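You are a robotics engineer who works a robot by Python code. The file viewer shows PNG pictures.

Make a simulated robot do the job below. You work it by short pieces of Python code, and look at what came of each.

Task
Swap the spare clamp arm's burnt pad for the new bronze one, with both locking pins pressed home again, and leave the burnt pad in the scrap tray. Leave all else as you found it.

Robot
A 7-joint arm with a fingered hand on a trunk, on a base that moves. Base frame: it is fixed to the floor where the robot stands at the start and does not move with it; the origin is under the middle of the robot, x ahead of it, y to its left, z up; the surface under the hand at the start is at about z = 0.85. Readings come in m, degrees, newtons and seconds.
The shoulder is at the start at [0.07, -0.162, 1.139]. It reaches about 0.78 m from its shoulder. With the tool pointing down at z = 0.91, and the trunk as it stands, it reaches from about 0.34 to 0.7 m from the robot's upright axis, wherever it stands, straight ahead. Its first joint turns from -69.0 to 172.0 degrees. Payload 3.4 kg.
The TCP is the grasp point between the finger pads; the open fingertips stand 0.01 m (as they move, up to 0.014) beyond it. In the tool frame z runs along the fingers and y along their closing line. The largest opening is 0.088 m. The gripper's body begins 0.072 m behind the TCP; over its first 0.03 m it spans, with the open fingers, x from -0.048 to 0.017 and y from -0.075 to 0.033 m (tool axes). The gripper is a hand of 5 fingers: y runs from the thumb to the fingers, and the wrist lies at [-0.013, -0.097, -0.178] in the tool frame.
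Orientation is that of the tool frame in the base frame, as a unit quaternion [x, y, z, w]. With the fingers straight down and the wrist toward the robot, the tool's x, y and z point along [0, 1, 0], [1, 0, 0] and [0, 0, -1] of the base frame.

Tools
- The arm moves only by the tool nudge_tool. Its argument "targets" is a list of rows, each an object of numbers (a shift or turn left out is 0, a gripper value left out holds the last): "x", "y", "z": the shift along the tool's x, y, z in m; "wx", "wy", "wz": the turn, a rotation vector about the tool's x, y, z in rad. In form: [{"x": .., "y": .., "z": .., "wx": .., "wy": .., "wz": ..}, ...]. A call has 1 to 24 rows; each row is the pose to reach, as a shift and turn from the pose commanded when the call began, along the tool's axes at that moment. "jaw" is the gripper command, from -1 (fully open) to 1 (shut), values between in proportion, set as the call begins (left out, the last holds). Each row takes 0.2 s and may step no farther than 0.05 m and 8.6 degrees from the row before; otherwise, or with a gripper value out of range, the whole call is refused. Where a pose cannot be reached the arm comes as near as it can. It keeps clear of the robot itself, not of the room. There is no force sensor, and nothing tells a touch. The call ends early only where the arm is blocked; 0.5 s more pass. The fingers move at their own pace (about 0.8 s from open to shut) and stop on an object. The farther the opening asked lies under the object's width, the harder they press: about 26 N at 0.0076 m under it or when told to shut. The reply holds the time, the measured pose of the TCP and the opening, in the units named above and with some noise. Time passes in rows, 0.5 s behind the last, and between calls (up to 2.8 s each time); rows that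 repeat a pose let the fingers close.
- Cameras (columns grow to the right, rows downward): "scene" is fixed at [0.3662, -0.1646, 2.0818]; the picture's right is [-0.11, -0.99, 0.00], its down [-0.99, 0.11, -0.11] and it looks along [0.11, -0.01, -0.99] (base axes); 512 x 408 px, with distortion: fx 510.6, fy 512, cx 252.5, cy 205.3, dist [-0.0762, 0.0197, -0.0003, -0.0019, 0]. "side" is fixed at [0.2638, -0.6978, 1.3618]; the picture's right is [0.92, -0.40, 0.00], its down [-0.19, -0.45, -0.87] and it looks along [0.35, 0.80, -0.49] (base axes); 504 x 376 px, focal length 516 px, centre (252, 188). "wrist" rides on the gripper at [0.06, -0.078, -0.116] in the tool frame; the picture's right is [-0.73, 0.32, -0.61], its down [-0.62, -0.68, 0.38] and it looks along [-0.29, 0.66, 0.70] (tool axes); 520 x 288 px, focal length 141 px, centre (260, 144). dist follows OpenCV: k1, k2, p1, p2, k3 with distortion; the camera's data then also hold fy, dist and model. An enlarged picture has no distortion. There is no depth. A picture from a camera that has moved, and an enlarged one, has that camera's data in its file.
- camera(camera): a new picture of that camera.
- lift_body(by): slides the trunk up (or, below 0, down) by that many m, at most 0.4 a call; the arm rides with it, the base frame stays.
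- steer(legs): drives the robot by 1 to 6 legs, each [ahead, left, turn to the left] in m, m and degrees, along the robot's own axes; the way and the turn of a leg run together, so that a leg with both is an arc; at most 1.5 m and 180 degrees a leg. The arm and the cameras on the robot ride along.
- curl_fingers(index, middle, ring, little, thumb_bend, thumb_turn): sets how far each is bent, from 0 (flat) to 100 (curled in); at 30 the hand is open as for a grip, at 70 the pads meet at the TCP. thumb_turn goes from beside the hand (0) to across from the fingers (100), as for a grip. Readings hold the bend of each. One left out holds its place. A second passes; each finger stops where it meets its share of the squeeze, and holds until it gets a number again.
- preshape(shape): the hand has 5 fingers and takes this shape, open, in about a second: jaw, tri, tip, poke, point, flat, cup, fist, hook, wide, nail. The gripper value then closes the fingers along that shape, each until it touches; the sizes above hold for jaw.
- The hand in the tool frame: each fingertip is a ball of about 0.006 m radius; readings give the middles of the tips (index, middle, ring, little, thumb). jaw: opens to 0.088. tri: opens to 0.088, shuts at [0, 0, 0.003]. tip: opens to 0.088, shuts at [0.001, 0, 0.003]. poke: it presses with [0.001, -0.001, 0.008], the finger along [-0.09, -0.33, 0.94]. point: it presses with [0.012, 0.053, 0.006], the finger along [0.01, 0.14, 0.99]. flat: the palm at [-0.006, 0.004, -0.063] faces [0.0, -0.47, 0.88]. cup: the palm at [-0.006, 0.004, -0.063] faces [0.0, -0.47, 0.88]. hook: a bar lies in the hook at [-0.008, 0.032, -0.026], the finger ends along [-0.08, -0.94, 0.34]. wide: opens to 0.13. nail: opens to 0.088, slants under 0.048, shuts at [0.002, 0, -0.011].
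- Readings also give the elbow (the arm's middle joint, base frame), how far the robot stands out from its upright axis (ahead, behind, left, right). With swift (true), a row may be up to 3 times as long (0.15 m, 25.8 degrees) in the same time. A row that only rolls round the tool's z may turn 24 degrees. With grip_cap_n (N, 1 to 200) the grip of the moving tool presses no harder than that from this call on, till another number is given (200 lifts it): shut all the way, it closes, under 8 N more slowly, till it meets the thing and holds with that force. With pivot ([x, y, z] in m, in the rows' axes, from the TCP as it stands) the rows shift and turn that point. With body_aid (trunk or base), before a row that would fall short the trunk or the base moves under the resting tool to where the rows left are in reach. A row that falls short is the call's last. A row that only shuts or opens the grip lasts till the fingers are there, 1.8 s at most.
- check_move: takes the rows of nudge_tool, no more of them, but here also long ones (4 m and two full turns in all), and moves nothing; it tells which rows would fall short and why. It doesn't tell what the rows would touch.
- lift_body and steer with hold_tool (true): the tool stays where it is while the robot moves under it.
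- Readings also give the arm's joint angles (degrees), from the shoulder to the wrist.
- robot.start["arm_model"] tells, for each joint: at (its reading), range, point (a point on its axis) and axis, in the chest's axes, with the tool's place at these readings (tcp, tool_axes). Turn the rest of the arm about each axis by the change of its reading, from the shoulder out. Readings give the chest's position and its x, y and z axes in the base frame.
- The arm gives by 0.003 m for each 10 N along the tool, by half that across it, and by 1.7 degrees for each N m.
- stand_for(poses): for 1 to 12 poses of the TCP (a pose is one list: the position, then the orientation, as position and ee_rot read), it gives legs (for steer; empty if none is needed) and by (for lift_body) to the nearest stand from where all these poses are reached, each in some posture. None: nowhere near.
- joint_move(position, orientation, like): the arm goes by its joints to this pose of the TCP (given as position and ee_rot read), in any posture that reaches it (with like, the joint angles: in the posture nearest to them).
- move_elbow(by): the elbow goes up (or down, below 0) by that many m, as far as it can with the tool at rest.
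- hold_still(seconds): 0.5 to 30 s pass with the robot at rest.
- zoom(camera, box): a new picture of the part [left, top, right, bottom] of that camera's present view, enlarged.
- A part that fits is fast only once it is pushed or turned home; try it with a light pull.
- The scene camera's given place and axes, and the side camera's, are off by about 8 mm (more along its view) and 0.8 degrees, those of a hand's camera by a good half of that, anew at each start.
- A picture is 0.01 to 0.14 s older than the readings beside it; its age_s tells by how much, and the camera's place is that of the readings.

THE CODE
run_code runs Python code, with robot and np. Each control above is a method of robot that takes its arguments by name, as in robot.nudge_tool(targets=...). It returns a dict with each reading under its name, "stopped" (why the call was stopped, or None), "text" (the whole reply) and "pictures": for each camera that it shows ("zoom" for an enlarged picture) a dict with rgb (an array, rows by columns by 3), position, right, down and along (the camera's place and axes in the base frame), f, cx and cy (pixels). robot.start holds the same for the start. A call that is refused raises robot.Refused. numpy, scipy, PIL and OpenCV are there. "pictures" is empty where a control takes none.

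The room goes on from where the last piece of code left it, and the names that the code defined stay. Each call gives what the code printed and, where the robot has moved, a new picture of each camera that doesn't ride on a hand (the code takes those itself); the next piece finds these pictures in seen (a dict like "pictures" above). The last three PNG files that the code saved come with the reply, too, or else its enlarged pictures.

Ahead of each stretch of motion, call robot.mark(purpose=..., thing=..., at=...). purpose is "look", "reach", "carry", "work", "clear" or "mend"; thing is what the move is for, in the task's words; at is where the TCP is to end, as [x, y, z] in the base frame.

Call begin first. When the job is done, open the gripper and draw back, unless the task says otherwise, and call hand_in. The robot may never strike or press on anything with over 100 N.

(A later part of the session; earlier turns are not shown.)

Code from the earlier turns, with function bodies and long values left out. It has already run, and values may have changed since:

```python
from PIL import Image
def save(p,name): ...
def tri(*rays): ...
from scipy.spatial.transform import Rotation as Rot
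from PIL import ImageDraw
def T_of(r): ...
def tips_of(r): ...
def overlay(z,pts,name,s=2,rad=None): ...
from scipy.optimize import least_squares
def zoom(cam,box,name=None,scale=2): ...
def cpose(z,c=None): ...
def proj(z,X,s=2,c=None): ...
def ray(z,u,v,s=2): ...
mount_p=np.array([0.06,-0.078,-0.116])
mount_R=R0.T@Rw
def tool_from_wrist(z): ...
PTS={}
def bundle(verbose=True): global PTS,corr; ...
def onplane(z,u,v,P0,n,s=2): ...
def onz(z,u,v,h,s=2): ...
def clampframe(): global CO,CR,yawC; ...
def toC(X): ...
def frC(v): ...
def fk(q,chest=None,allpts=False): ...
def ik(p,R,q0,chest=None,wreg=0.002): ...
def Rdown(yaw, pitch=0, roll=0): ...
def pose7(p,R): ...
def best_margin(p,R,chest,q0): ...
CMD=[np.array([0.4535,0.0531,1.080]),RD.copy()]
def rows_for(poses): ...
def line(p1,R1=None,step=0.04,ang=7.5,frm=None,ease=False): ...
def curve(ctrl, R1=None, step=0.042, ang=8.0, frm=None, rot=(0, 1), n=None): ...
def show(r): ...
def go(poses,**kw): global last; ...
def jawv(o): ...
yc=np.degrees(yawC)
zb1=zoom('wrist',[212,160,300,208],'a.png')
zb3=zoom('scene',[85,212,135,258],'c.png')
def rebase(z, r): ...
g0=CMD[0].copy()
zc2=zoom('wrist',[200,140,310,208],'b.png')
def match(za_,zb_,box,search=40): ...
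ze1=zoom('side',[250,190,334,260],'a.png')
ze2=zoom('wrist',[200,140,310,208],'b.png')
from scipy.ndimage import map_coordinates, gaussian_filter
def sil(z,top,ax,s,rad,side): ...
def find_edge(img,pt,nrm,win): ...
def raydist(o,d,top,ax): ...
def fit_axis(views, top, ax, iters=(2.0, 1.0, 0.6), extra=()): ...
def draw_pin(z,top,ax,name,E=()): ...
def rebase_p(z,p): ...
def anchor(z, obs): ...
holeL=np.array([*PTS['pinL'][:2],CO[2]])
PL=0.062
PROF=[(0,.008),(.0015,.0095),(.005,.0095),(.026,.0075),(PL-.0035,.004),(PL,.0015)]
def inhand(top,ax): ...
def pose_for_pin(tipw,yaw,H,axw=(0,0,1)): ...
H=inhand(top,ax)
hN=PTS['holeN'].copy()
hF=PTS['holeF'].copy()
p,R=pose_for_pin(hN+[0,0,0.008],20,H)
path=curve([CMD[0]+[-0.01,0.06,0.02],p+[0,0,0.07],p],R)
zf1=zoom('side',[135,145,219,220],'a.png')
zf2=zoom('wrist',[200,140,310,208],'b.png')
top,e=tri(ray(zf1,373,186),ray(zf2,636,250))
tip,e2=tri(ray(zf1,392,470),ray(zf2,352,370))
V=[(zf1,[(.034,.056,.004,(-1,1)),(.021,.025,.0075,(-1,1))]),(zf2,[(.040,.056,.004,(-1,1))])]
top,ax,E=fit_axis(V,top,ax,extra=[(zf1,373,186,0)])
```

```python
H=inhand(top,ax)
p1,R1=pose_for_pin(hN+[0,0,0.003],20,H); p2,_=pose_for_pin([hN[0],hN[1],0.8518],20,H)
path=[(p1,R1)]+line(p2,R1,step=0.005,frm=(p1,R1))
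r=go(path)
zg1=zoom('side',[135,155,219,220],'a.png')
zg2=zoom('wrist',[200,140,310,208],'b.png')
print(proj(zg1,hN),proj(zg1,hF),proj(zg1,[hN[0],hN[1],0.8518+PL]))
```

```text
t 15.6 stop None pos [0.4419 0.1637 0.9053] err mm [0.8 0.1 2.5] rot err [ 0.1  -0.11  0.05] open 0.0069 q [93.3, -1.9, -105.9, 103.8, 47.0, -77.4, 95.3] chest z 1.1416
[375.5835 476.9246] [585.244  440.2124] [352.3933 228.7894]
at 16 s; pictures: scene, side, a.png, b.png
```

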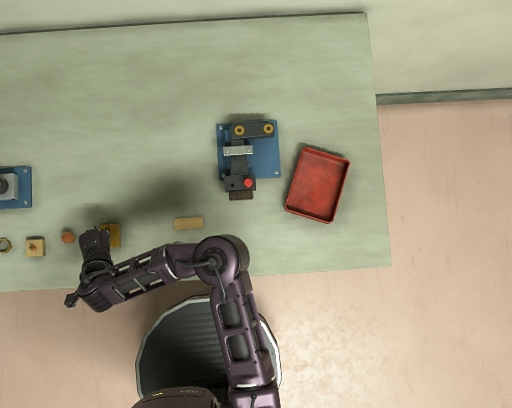

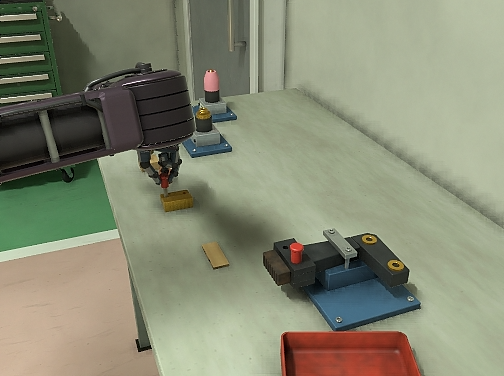

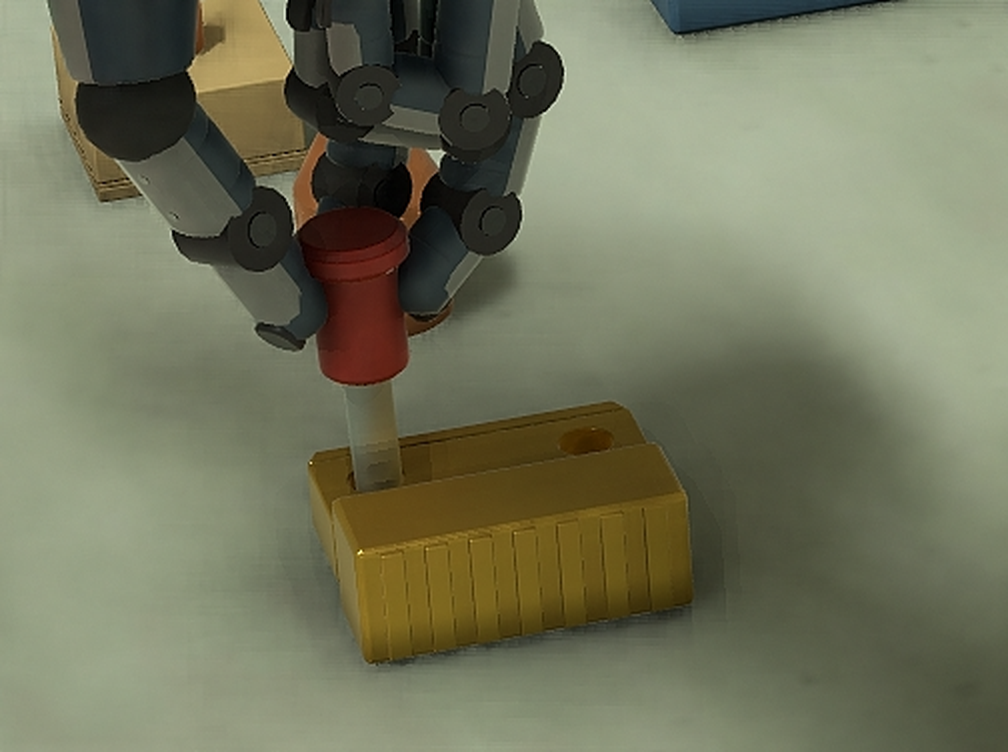

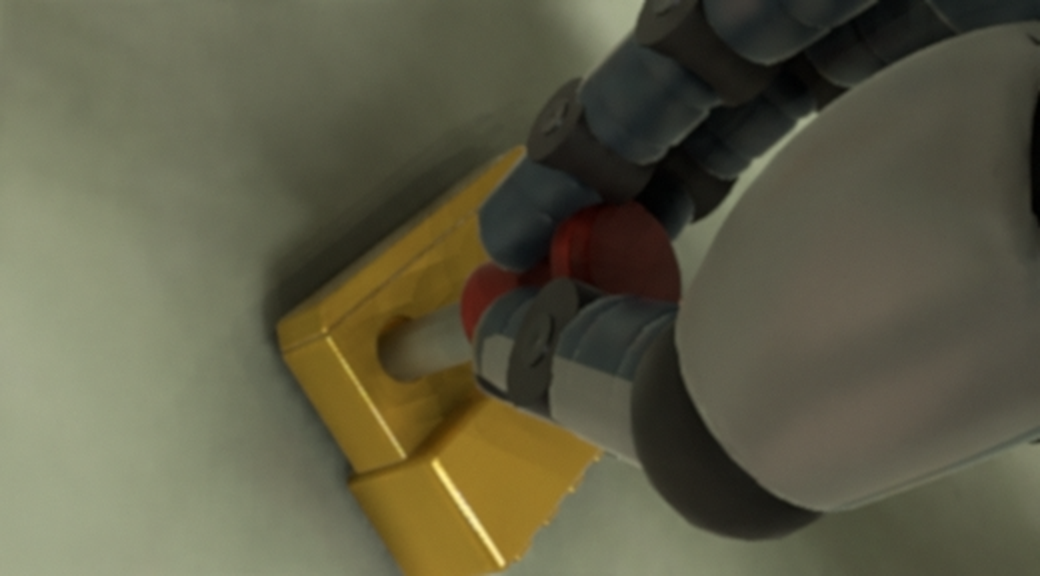

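```python
a0=np.array([0,0.06,-1]); a0/=np.linalg.norm(a0)
H0=(np.array([0.001,-0.0005,0.003])-a0*0.049,a0)
pR=PTS['pinR']
pg,Rg=pose_for_pin(pR-[0,0,PL],yc,H0); print(pg)
up=CMD[0]+[0,0,0.025]
robot.mark(purpose='clear',thing='left locking pin',at=[float(v) for v in up])
r=go([tuple(CMD),tuple(CMD)]+line(up,step=0.013),jaw=jawv(0.040))
robot.mark(purpose='reach',thing='right locking pin',at=[float(v) for v in pg])
hov=pg+[0,0,0.026]
r=go(curve([up+[0,0,0.09],hov+[-0.02,0.06,0.07],hov+[0,0,0.05],hov],Rg))
zh1=zoom('side',[250,195,334,275]); overlay(zh1,list(tips_of(r))+[pR],'a.png',2,0.006)
zh2=zoom('wrist',[200,140,310,208]); overlay(zh2,list(tips_of(r))+[pR],'b.png',2,0.006)
zh3=zoom('scene',[85,212,135,258],'c.png')
```

```text
[ 0.545  -0.1896  0.9386]
t 17.9 stop None pos [0.4422 0.1637 0.93  ] err mm [1.1 0.1 2.2] rot err [ 0.1  -0.11  0.05] open 0.0395 q [97.6, -1.5, -103.8, 105.0, 51.7, -77.9, 94.4] chest z 1.1351
t 21.7 stop None pos [ 0.545  -0.1905  0.9653] err mm [-0.  -0.9  0.7] rot err [ 0.06  0.03 -0.03] open 0.0395 q [111.0, 52.3, -117.8, 111.9, 57.9, -57.9, 73.9] chest z 1.1389
at 22 s; pictures: scene, side, a.png, b.png, c.png
```

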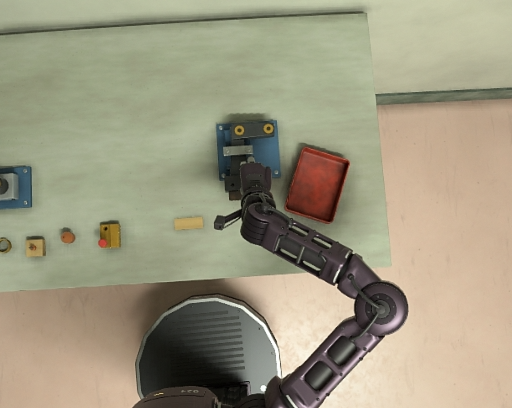

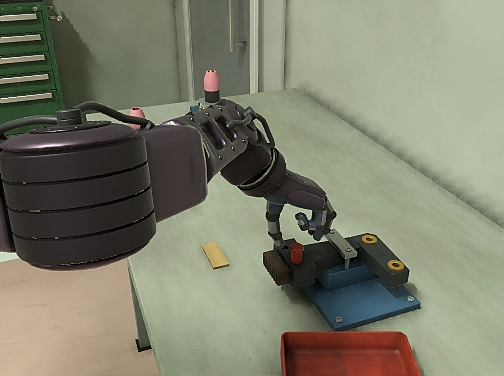

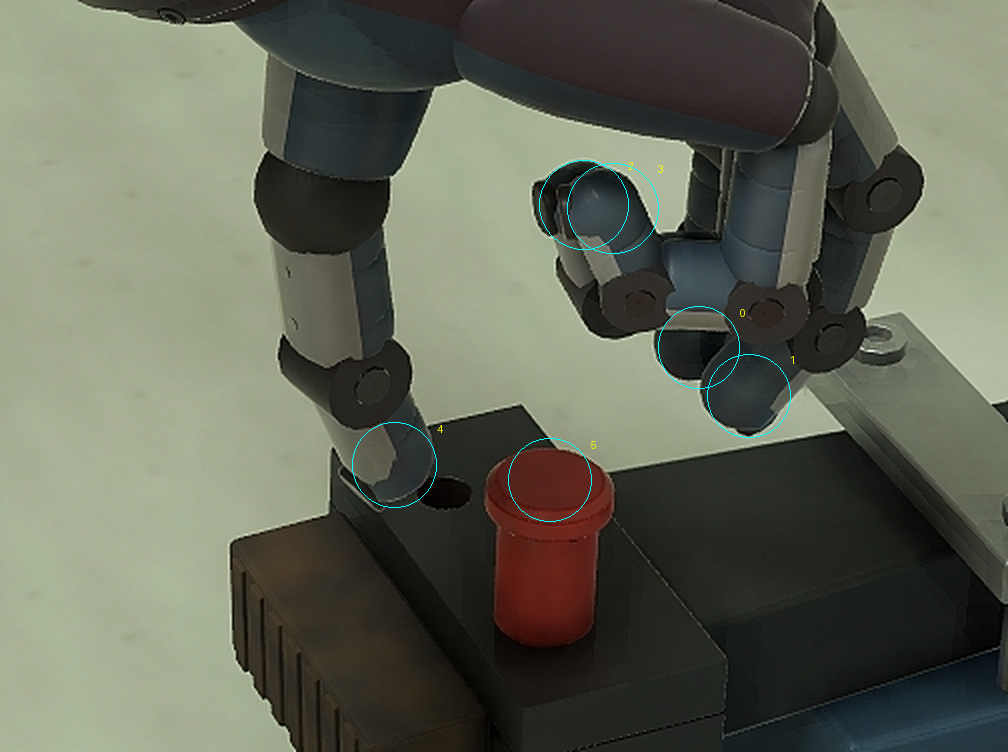

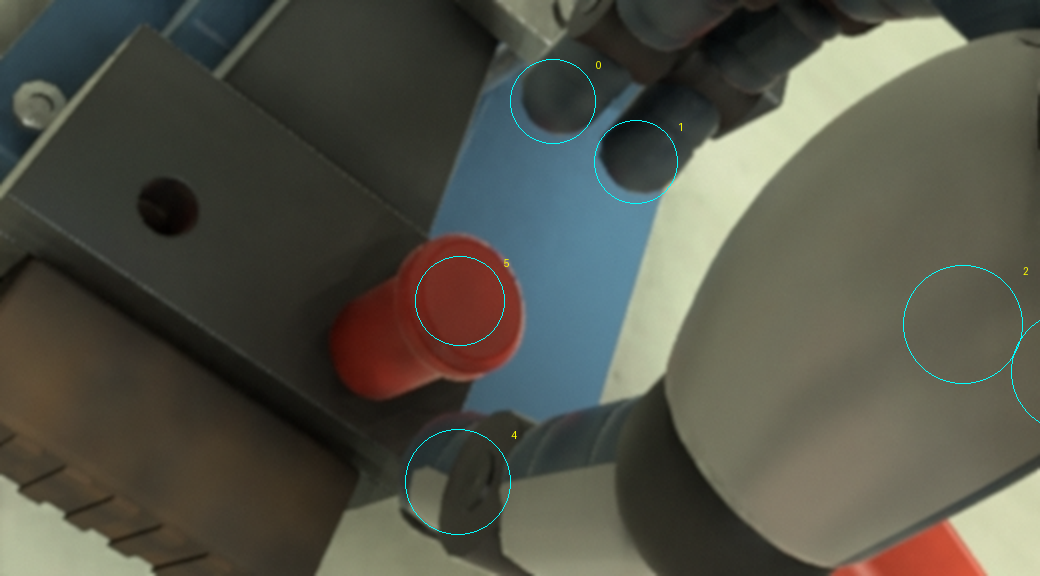

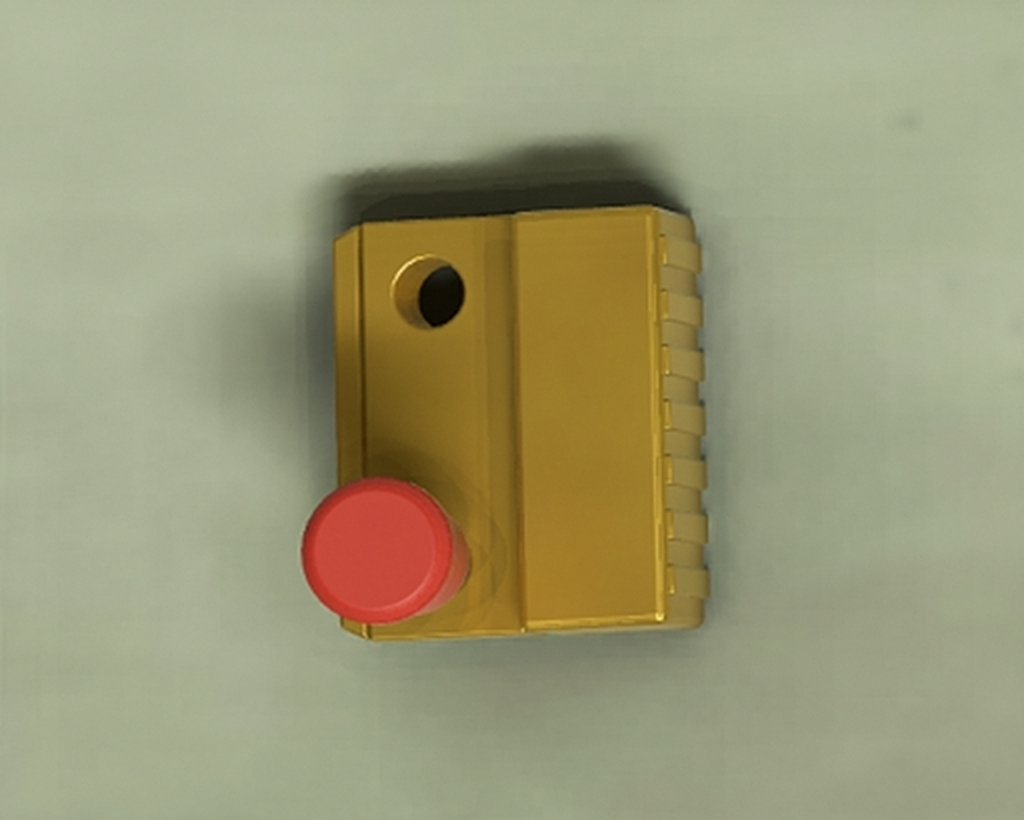

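```python
r=go(line(pg,step=0.016,ease=True))
r=go([tuple(CMD)],jaw=1); print(r['fingertips'],r['bend'])
g1=CMD[0].copy()
robot.mark(purpose='work',thing='right locking pin',at=[float(v) for v in g1+[0,0,0.044]])
r=go([(g1+[0,0,dz],CMD[1]) for dz in (0.004,0.009,0.014,0.020,0.027,0.035,0.044)]); print(r['fingertips'],r['bend'])
zi1=zoom('side',[258,198,342,268],'a.png')
zi2=zoom('wrist',[200,140,310,208],'b.png')
holeR=np.array([*PTS['pinR'][:2],CO[2]])
print(proj(zi1,holeR),proj(zi2,holeR),proj(zi2,holeL))
```

```text
t 22.6 stop None pos [ 0.545  -0.19    0.9417] err mm [-0.  -0.4  3.1] rot err [0.05 0.19 0.13] open 0.0395 q [107.2, 52.1, -118.1, 111.8, 53.4, -56.6, 76.6] chest z 1.1389
t 24.6 stop None pos [ 0.5448 -0.1895  0.9412] err mm [-0.2  0.1  2.6] rot err [0.05 0.19 0.13] open 0.0033 q [107.1, 52.0, -118.2, 111.8, 53.4, -56.6, 76.6] chest z 1.1389
[[0.01, 0.0017, 0.003], [-0.0094, 0.0083, 0.0031], [-0.0207, -0.0061, -0.0498], [-0.0303, -0.0072, -0.0548], [-0.0008, -0.0112, 0.0026]] [71.0, 68.0, 98.0, 99.0, 66.0, 100.0]
t 26.6 stop None pos [ 0.5435 -0.1891  0.9839] err mm [-1.5  0.5  1.3] rot err [0.06 0.19 0.05] open 0.0022 q [113.2, 52.5, -117.1, 112.1, 60.8, -59.2, 72.1] chest z 1.1388
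[[0.0081, 0.003, 0.0032], [-0.0081, 0.0093, 0.0043], [-0.021, -0.0042, -0.0553], [-0.0312, -0.0048, -0.0588], [-0.0011, -0.01, 0.0016]] [70.0, 67.0, 100.0, 100.0, 66.0, 100.0]
[462.3037 680.1012] [301.8793 371.5037] [111.7801 242.7864]
at 27 s; pictures: scene, side, a.png, b.png
```

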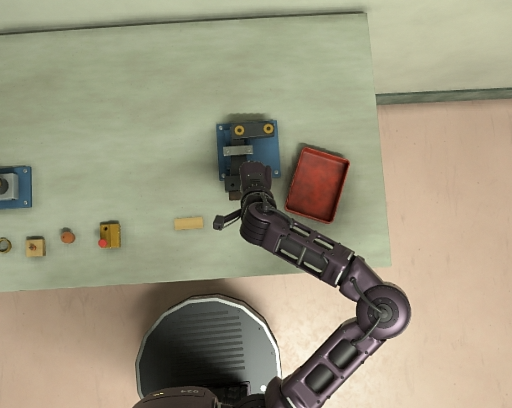

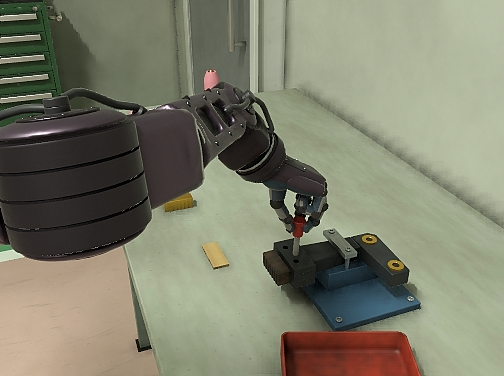

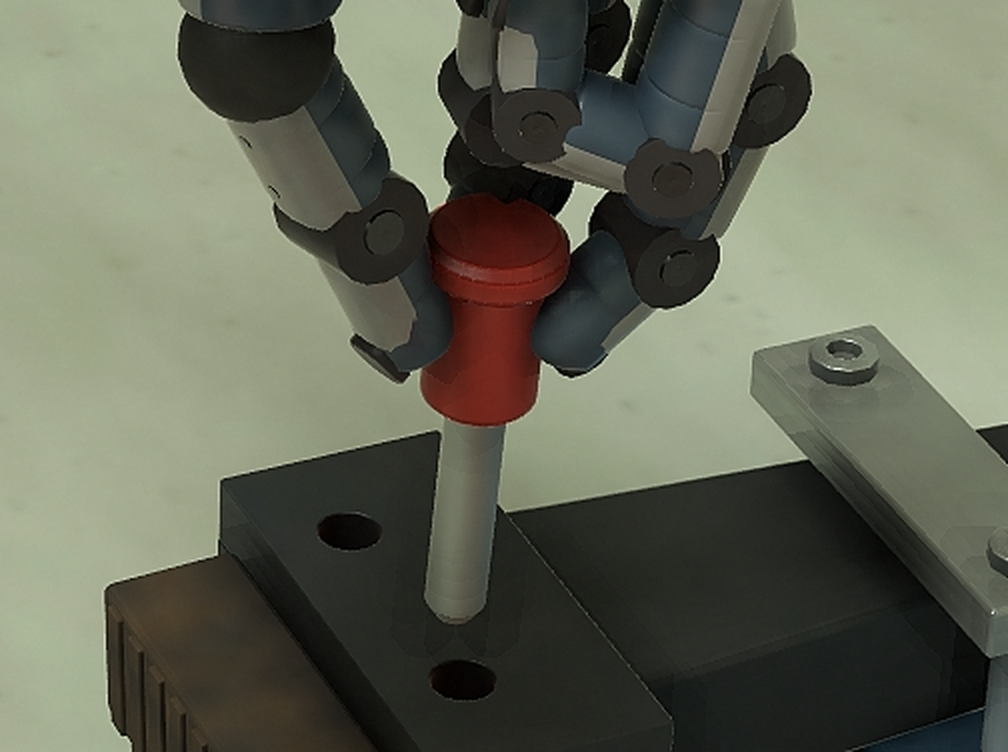

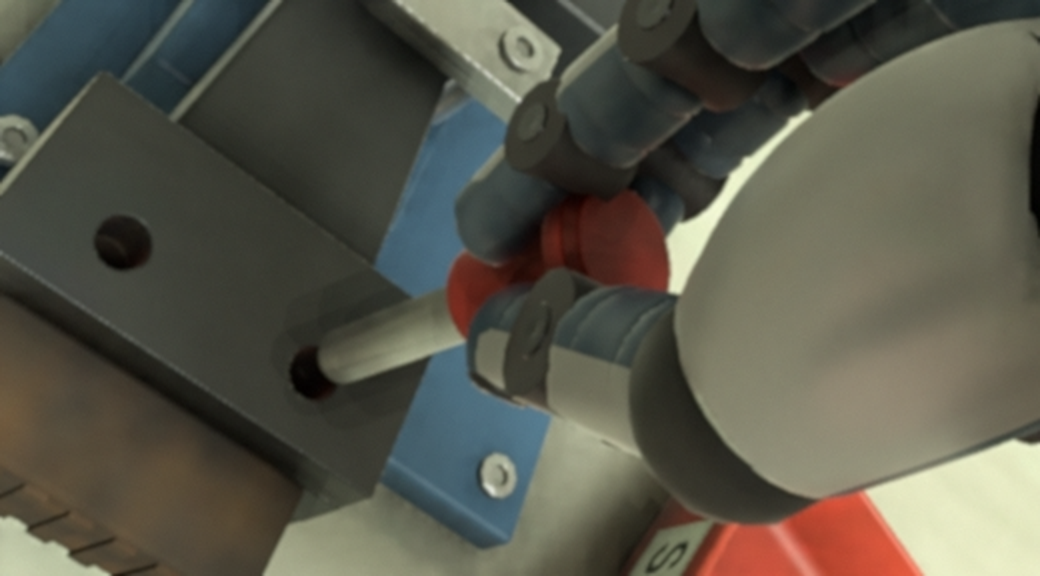

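```python
anchor(zi2,[(holeL,123,242),(holeR,315,373),(PTS['hFL'],104,71),(PTS['hNR'],371,498)][:3])
top,e=tri(ray(zi1,499,230),ray(zi2,626,243)); tip,e2=tri(ray(zi1,455,618),ray(zi2,328,362)); print(top,e,tip,e2,np.linalg.norm(top-tip))
ax=(top-tip)/np.linalg.norm(top-tip)
V=[(zi1,[(.034,.056,.004,(-1,1)),(.022,.024,.0075,(-1,1))]),(zi2,[(.040,.056,.004,(-1,1))])]
top,ax,E=fit_axis(V,top,ax,extra=[(zi1,499,230,0)])
H=inhand(top,ax); print(H)
p,R=pose_for_pin(hF+[0,0,0.009],50,H)
path=curve([CMD[0]+[-0.01,0.06,0.02],p+[0.02,-0.02,0.08],p+[0,0,0.05],p],R)
print(len(path),[np.round(q[0],3) for q in path])
c=robot.check_move(targets=rows_for(path+[(p-[0,0,.025],R)])); print(c['text'])
```

```text
anchor [-0.1464  1.1898 -1.6171] [ 0.1  0.5 -0.9 -0.4  0.5 -0.1 -0.1  0.8 -1.1]
[ 0.5448 -0.1918  0.9939] [0.00015328460348807693, 0.00015328460348808693] [ 0.5436 -0.1869  0.9314] [0.0005251888415317169, 0.0005251888415316165] 0.0627565368978077
top [ 0.5439 -0.1932  1.    ] tilt xy deg [ 0.16 -5.26] tip [ 0.5437 -0.1875  0.9383] med res mm 0.037
(array([ 0.002 , -0.004 ,  0.0442]), array([-0.0916,  0.0653, -0.9937]))
13 [array([ 0.543, -0.175,  0.986]), array([ 0.539, -0.153,  0.989]), array([ 0.535, -0.125,  0.992]), array([ 0.53 , -0.092,  0.994]), array([ 0.524, -0.055,  0.994]), array([ 0.518, -0.017,  0.993]), array([0.511, 0.022, 0.991]), array([0.504, 0.061, 0.987]), array([0.497, 0.096, 0.98 ]), array([0.49 , 0.128, 0.97 ]), array([0.483, 0.151, 0.955]), array([0.479, 0.16 , 0.935]), array([0.479, 0.161, 0.92 ])]
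every row is in reach
fingertips at the last pose, as now bent (base frame): [[0.475, 0.168, 0.894], [0.491, 0.163, 0.895], [0.486, 0.145, 0.954], [0.492, 0.138, 0.959], [0.473, 0.153, 0.895]]
at 27 s; pictures: scene, side
```

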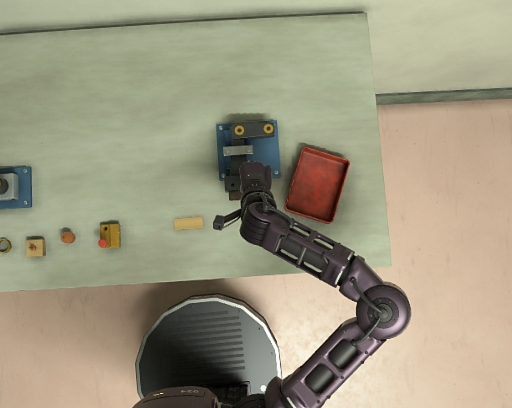

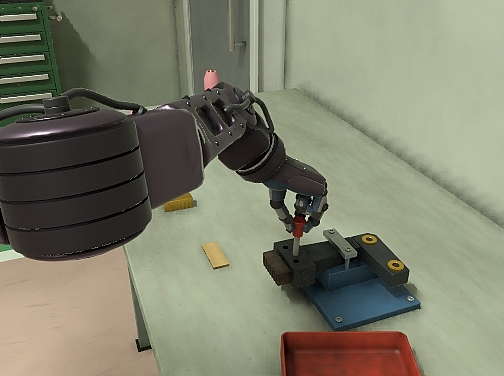

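```python
_fit=fit_axis
def fit_pin(views,tops,tips):
    top,e=tri(*[ray(*t) for t in tops]); tip,e2=tri(*[ray(*t) for t in tips]); print('tri',top,tip,round(np.linalg.norm(top-tip)*1000,1),np.round([e[0]*1000,e2[0]*1000],2))
    ax=(top-tip)/np.linalg.norm(top-tip); t_=top.copy(); b_=tip.copy()
    top,ax,E=_fit(views,top,ax)
    def cl(t):
        o,d=ray(*t); M=np.eye(3)-np.outer(d,d); a=M@ax; return -(a@(M@(top-o)))/(a@a)
    s=np.mean([cl(tops[0])]+[cl(tips[0])+PL]); print('axial',cl(tops[0])*1000,(cl(tips[0])+PL)*1000)
    top=top+ax*s; print(' top',top,'tip',top-ax*PL)
    return top,ax,E
top,ax,E=fit_pin(V,[(zi1,499,230),(zi2,626,243)],[(zi1,455,618),(zi2,328,362)])
draw_pin(zi1,top,ax,'c.png',E)
H=inhand(top,ax); print(H)
assert 0.048<H[0][2]<0.054
p,R=pose_for_pin(hF+[0,0,0.009],50,H)
path=curve([CMD[0]+[-0.01,0.06,0.02],p+[0.02,-0.02,0.08],p+[0,0,0.05],p],R)
robot.mark(purpose='carry',thing='right locking pin',at=[float(v) for v in p+[0,0,-0.024]])
r=go(path,grip_cap_n=12); print(r['fingertips'])
zf1=zoom('side',[140,145,224,220],'a.png')
zf2=zoom('wrist',[200,140,310,208],'b.png')
print(proj(zf1,hN),proj(zf1,hF),proj(zf2,hN),proj(zf2,hF),proj(zf1,hF+[0,0,.071]),proj(zf2,hF+[0,0,.071]))
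```

```text
tri [ 0.5448 -0.1918  0.9939] [ 0.5436 -0.1869  0.9314] 62.8 [0.15 0.53]
top [ 0.5442 -0.1921  0.9939] tilt xy deg [ 0.58 -4.62] tip [ 0.5436 -0.1871  0.9321] med res mm 0.034
axial 0.5766962489363268 -0.24600010333455935
 top [ 0.5442 -0.1921  0.9941] tip [ 0.5436 -0.1871  0.9323]
(array([ 0.0024, -0.0045,  0.0501]), array([-0.0801,  0.0723, -0.9942]))
t 30.5 stop None pos [0.4795 0.1609 0.9284] err mm [0.8 0.3 2.1] rot err [ 0.19 -0.06 -0.05] open 0.0047 q [101.3, 6.0, -111.0, 99.2, 57.0, -45.0, 62.0] chest z 1.1385
[[0.0067, 0.0036, 0.0027], [-0.0077, 0.0098, 0.0028], [-0.021, -0.0042, -0.0553], [-0.0312, -0.0048, -0.0588], [0.0002, -0.0114, 0.002]]
[342.5235 513.5742] [524.2283 481.7571] [ 48.6305 412.6466] [281.4983 388.5014] [500.1007 154.4117] [607.0824 265.8994]
at 31 s; pictures: scene, side, c.png, a.png, b.png
```

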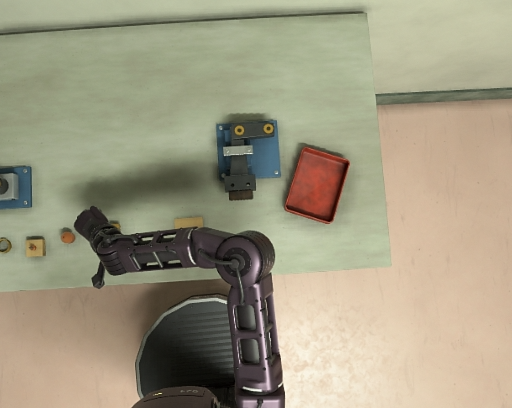

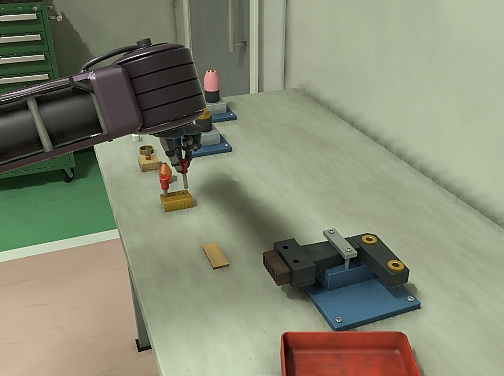

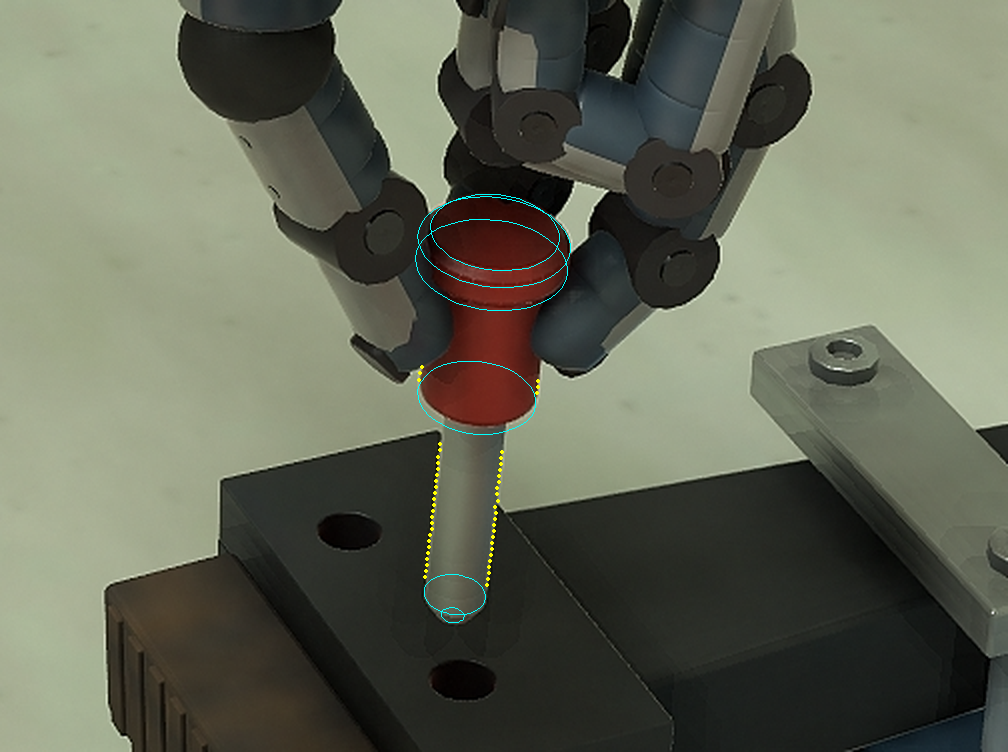

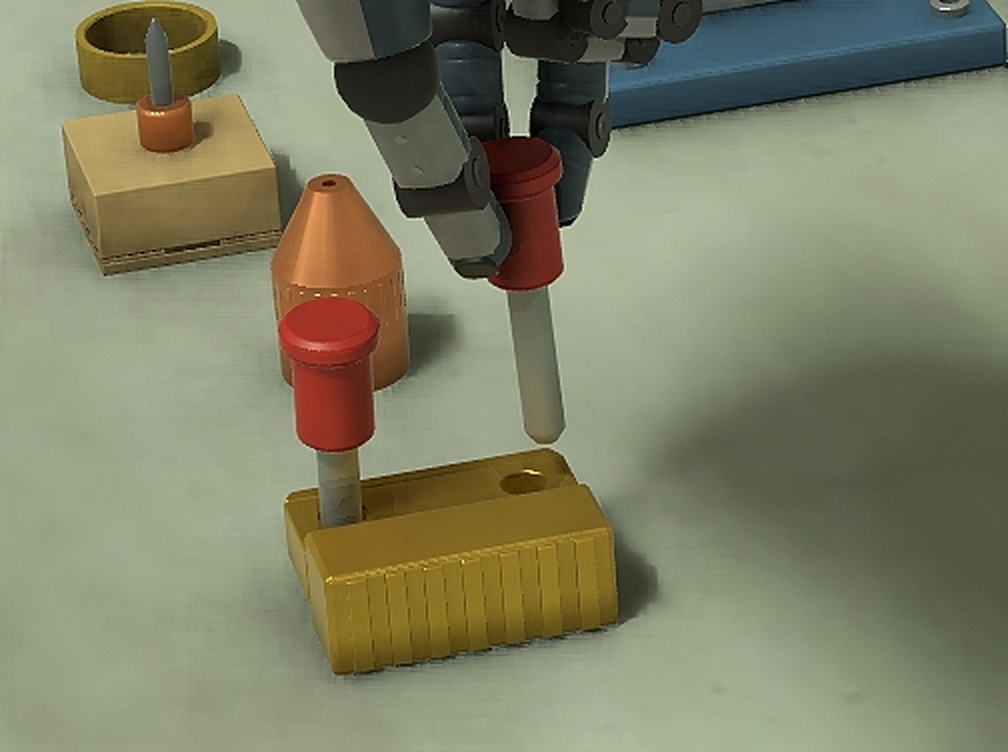

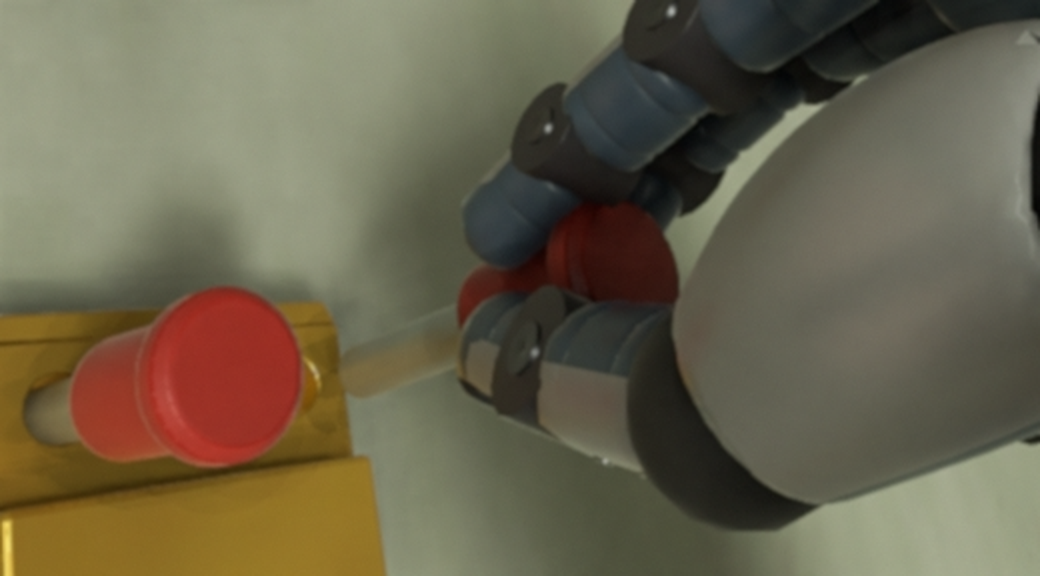

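```python
zt=hF[2]
NP={'tNE':onz(zb3,361,223,zt),'tNW':onz(zb3,369,637,zt),'bNE':onz(zb3,514,213,zt+.004),'bNW':onz(zb3,523,630,zt+.004),'bSE':onz(zb3,655,207,zt+.004),'bSW':onz(zb3,662,620,zt+.004),'tipE':onz(zb3,335,240,zt-.001),'tipW':onz(zb3,341,627,zt-.001)}
for k,v in NP.items(): print(k,v,proj(zf2,v))
anchor(zf2,[(hN,58,408),(hF,292,384),(NP['tNE'],335,322),(NP['bNE'],371,458)])
V=[(zf1,[(.032,.056,.004,(-1,1))]),(zf2,[(.040,.056,.004,(-1,1))])]
top,ax,E=fit_pin(V,[(zf1,516,156),(zf2,633,258)],[(zf1,544,439),(zf2,352,376)])
draw_pin(zf1,top,ax,'a.png',E); draw_pin(zf2,top,ax,'b.png',E)
print('tip-hole mm',(top-ax*PL-hF)*1000, inhand(top,ax))
```

```text
tNE [0.4895 0.1672 0.8669] [326.6903 328.8487]
tNW [0.4343 0.1696 0.8669] [-28.5793 352.022 ]
bNE [0.4885 0.1457 0.8709] [359.1004 461.7544]
bNW [0.4331 0.1481 0.8709] [-14.0626 522.542 ]
bSE [0.4876 0.127  0.8709] [375.8014 592.7885]
bSW [0.4326 0.1298 0.8709] [ -6.0761 688.891 ]
tipE [0.4876 0.171  0.8659] [309.8763 307.7583]
tipW [0.436  0.1735 0.8659] [-19.9112 322.8326]
anchor [-0.5089 -0.2408 -2.0439] [ 0.4 -0.4 -0.4 -0.1  0.6  1.1 -0.9 -0.3 -0.3 -0.2 -1.4]
tri [0.4825 0.1591 0.937 ] [0.4837 0.1575 0.8764] 60.6 [0.04 0.14]
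top [0.4809 0.1577 0.937 ] tilt xy deg [-2.96  0.12] tip [0.4841 0.1576 0.875 ] med res mm 0.068
axial 0.7225935026044972 1.1679184942135072
 top [0.4809 0.1577 0.9379] tip [0.4841 0.1576 0.876 ]
tip-hole mm [ 4.6692 -1.3245  9.0627] (array([-0.002 , -0.0025,  0.0506]), array([-0.0394,  0.0408, -0.9984]))
at 31 s; pictures: a.png, b.png
```

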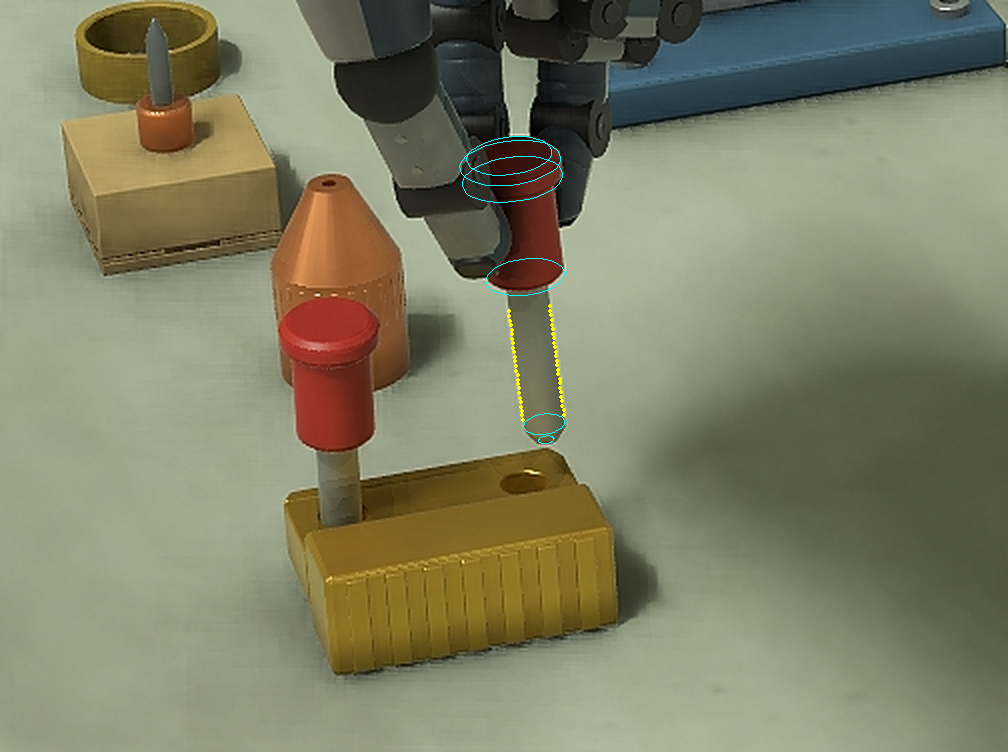

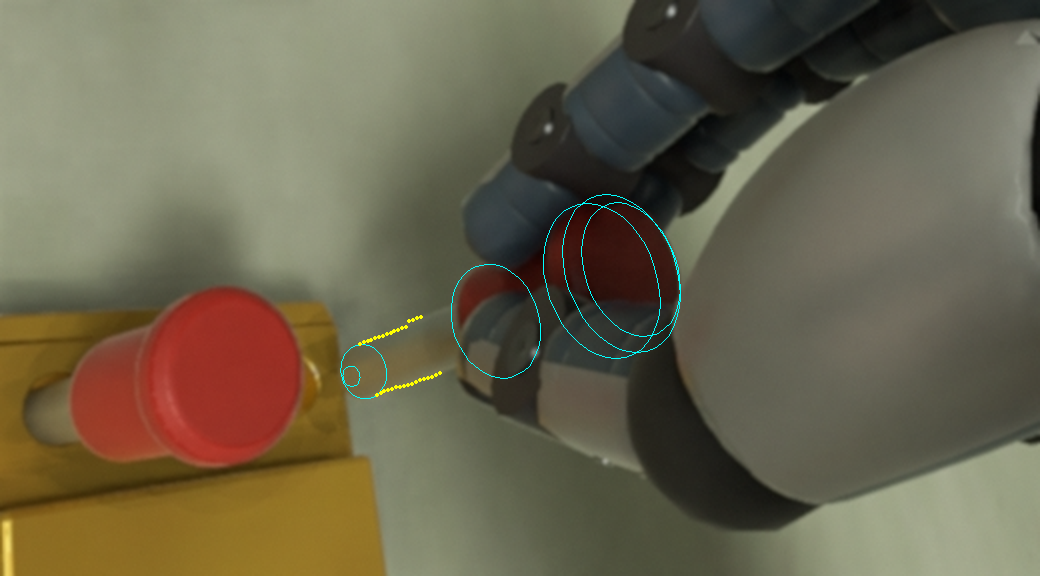

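```python
H=inhand(top,ax)
p1,R1=pose_for_pin(hF+[0,0,0.005],50,H); p2,_=pose_for_pin([hF[0],hF[1],0.8518],50,H)
path=[(p1,R1)]+[(p1+[0,0,-dz],R1) for dz in (0.002,0.006,0.011,0.016)]+[(p2,R1)]
r=go(path)
zg1=zoom('side',[140,155,224,220],'a.png')
zg2=zoom('wrist',[200,140,310,208],'b.png')
print(proj(zg1,hN),proj(zg1,hF),proj(zg1,[hF[0],hF[1],0.8518+PL]))
```

```text
t 32.2 stop None pos [0.4772 0.1619 0.9045] err mm [0.5 0.  2.2] rot err [ 0.04 -0.07 -0.13] open 0.005 q [98.2, 5.3, -111.8, 96.7, 58.3, -43.4, 60.3] chest z 1.1385
[317.7835 476.9246] [527.444  440.2124] [509.2823 193.8084]
at 32 s; pictures: scene, side, a.png, b.png
```

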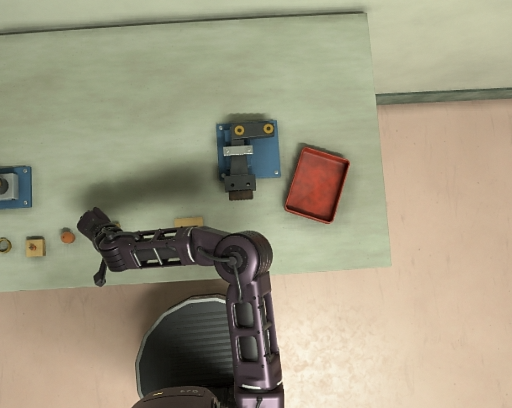

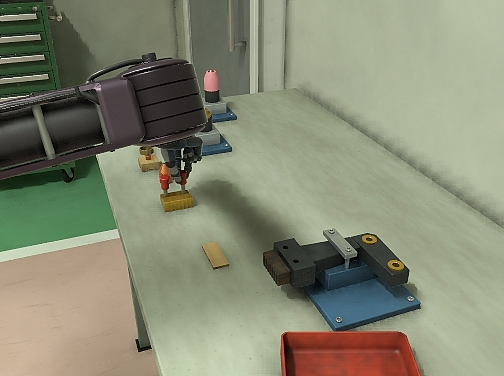

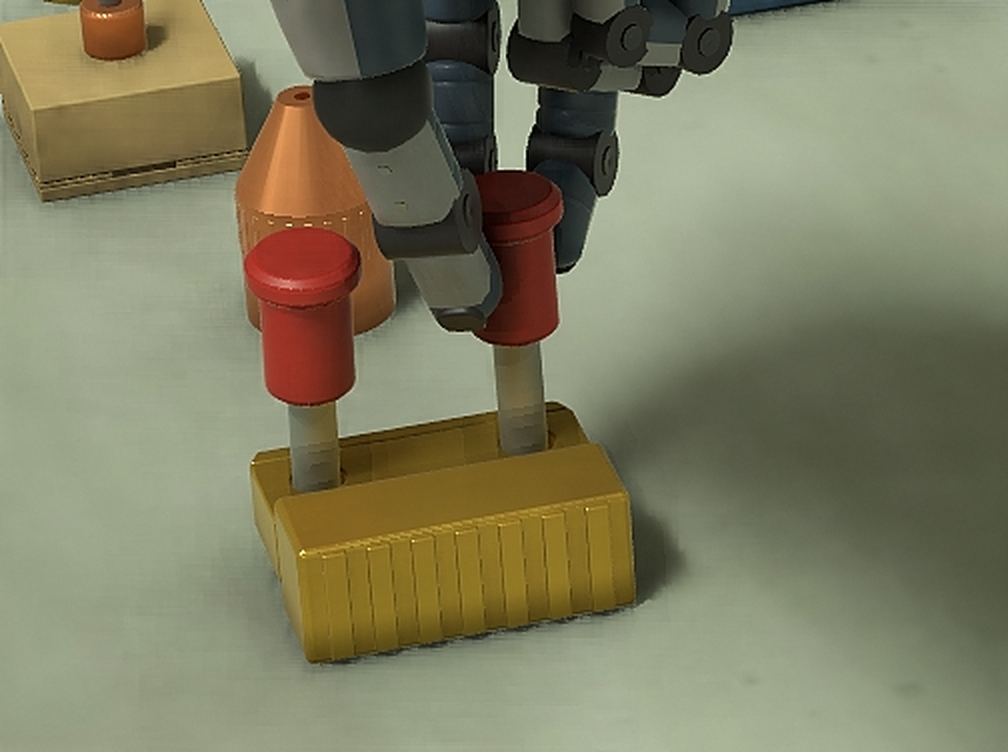

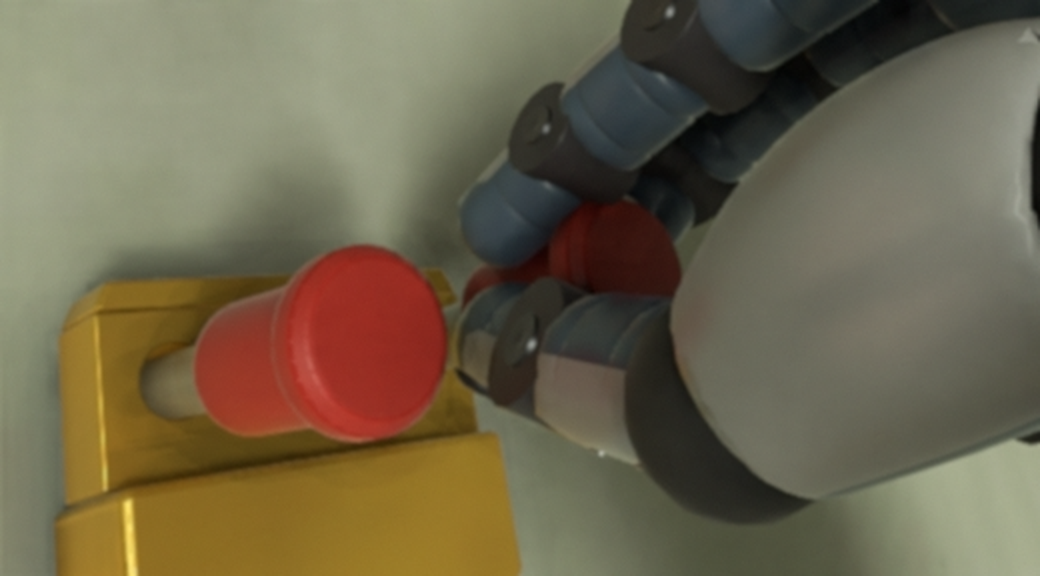

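```python
up=CMD[0]+[0,0,0.03]
pgp=frC([-12,0,-13.5]); Rpad=Rdown(yc-90)
hov=pgp+[0,0,0.045]
robot.mark(purpose='clear',thing='right locking pin',at=[float(v) for v in up])
r=go([tuple(CMD),tuple(CMD)]+line(up,step=0.015),jaw=jawv(0.036))
path=curve([up+[0.0,0,0.06],up+[0.05,-0.12,0.07],hov+[0,0.03,0.05],hov],Rpad,ang=8.4)
print(len(path)); c=robot.check_move(targets=rows_for(path[:23]+[(pgp,Rpad)])); print(c['text'])
assert len(path)<=24 and 'every row' in c['text']
robot.mark(purpose='reach',thing='burnt pad',at=[float(v) for v in pgp])
r=go(path)
r=robot.preshape(shape='tip'); last=r; show(r); print(r['fingertips'],r['bend'])
zj1=zoom('side',[225,175,345,295]); overlay(zj1,list(tips_of(r)),'a.png',2,0.006)
zj2=zoom('wrist',[170,110,350,250]); overlay(zj2,list(tips_of(r)),'b.png',2,0.006)
zj3=zoom('scene',[205,150,275,210]); overlay(zj3,list(tips_of(r)),'c.png',2,0.006)
```

```text
t 34.3 stop None pos [0.4757 0.163  0.9348] err mm [-1.   1.1  2.5] rot err [-0.1  -0.14 -0.14] open 0.0372 q [102.0, 5.7, -110.7, 97.6, 63.1, -43.8, 58.5] chest z 1.1415
23
every row is in reach
fingertips at the last pose, as now bent (base frame): [[0.527, -0.194, 0.908], [0.513, -0.194, 0.908], [0.5, -0.163, 0.957], [0.491, -0.162, 0.963], [0.522, -0.145, 0.909]]
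t 39.2 stop None pos [ 0.521  -0.1705  0.9565] err mm [-0.9 -0.5  2.5] rot err [ 0.23 -0.12 -0.  ] open 0.0372 q [122.4, 11.8, -145.8, 88.7, 108.7, -80.5, 146.8] chest z 1.1388
t 40.1 stop None pos [ 0.5209 -0.1708  0.9565] err mm [-1.  -0.8  2.5] rot err [ 0.23 -0.   -0.  ] open 0.0825 q [122.3, 11.8, -145.8, 88.6, 108.7, -80.5, 146.8] chest z 1.1389
[[0.0011, 0.0493, 0.0017], [-0.0072, -0.0025, -0.036], [-0.0212, -0.0056, -0.0469], [-0.0296, -0.0069, -0.0514], [0.0, -0.0491, 0.0011]] [30.0, 91.0, 95.0, 96.0, 35.0, 99.0]
at 40 s; pictures: scene, side, a.png, b.png, c.png
```

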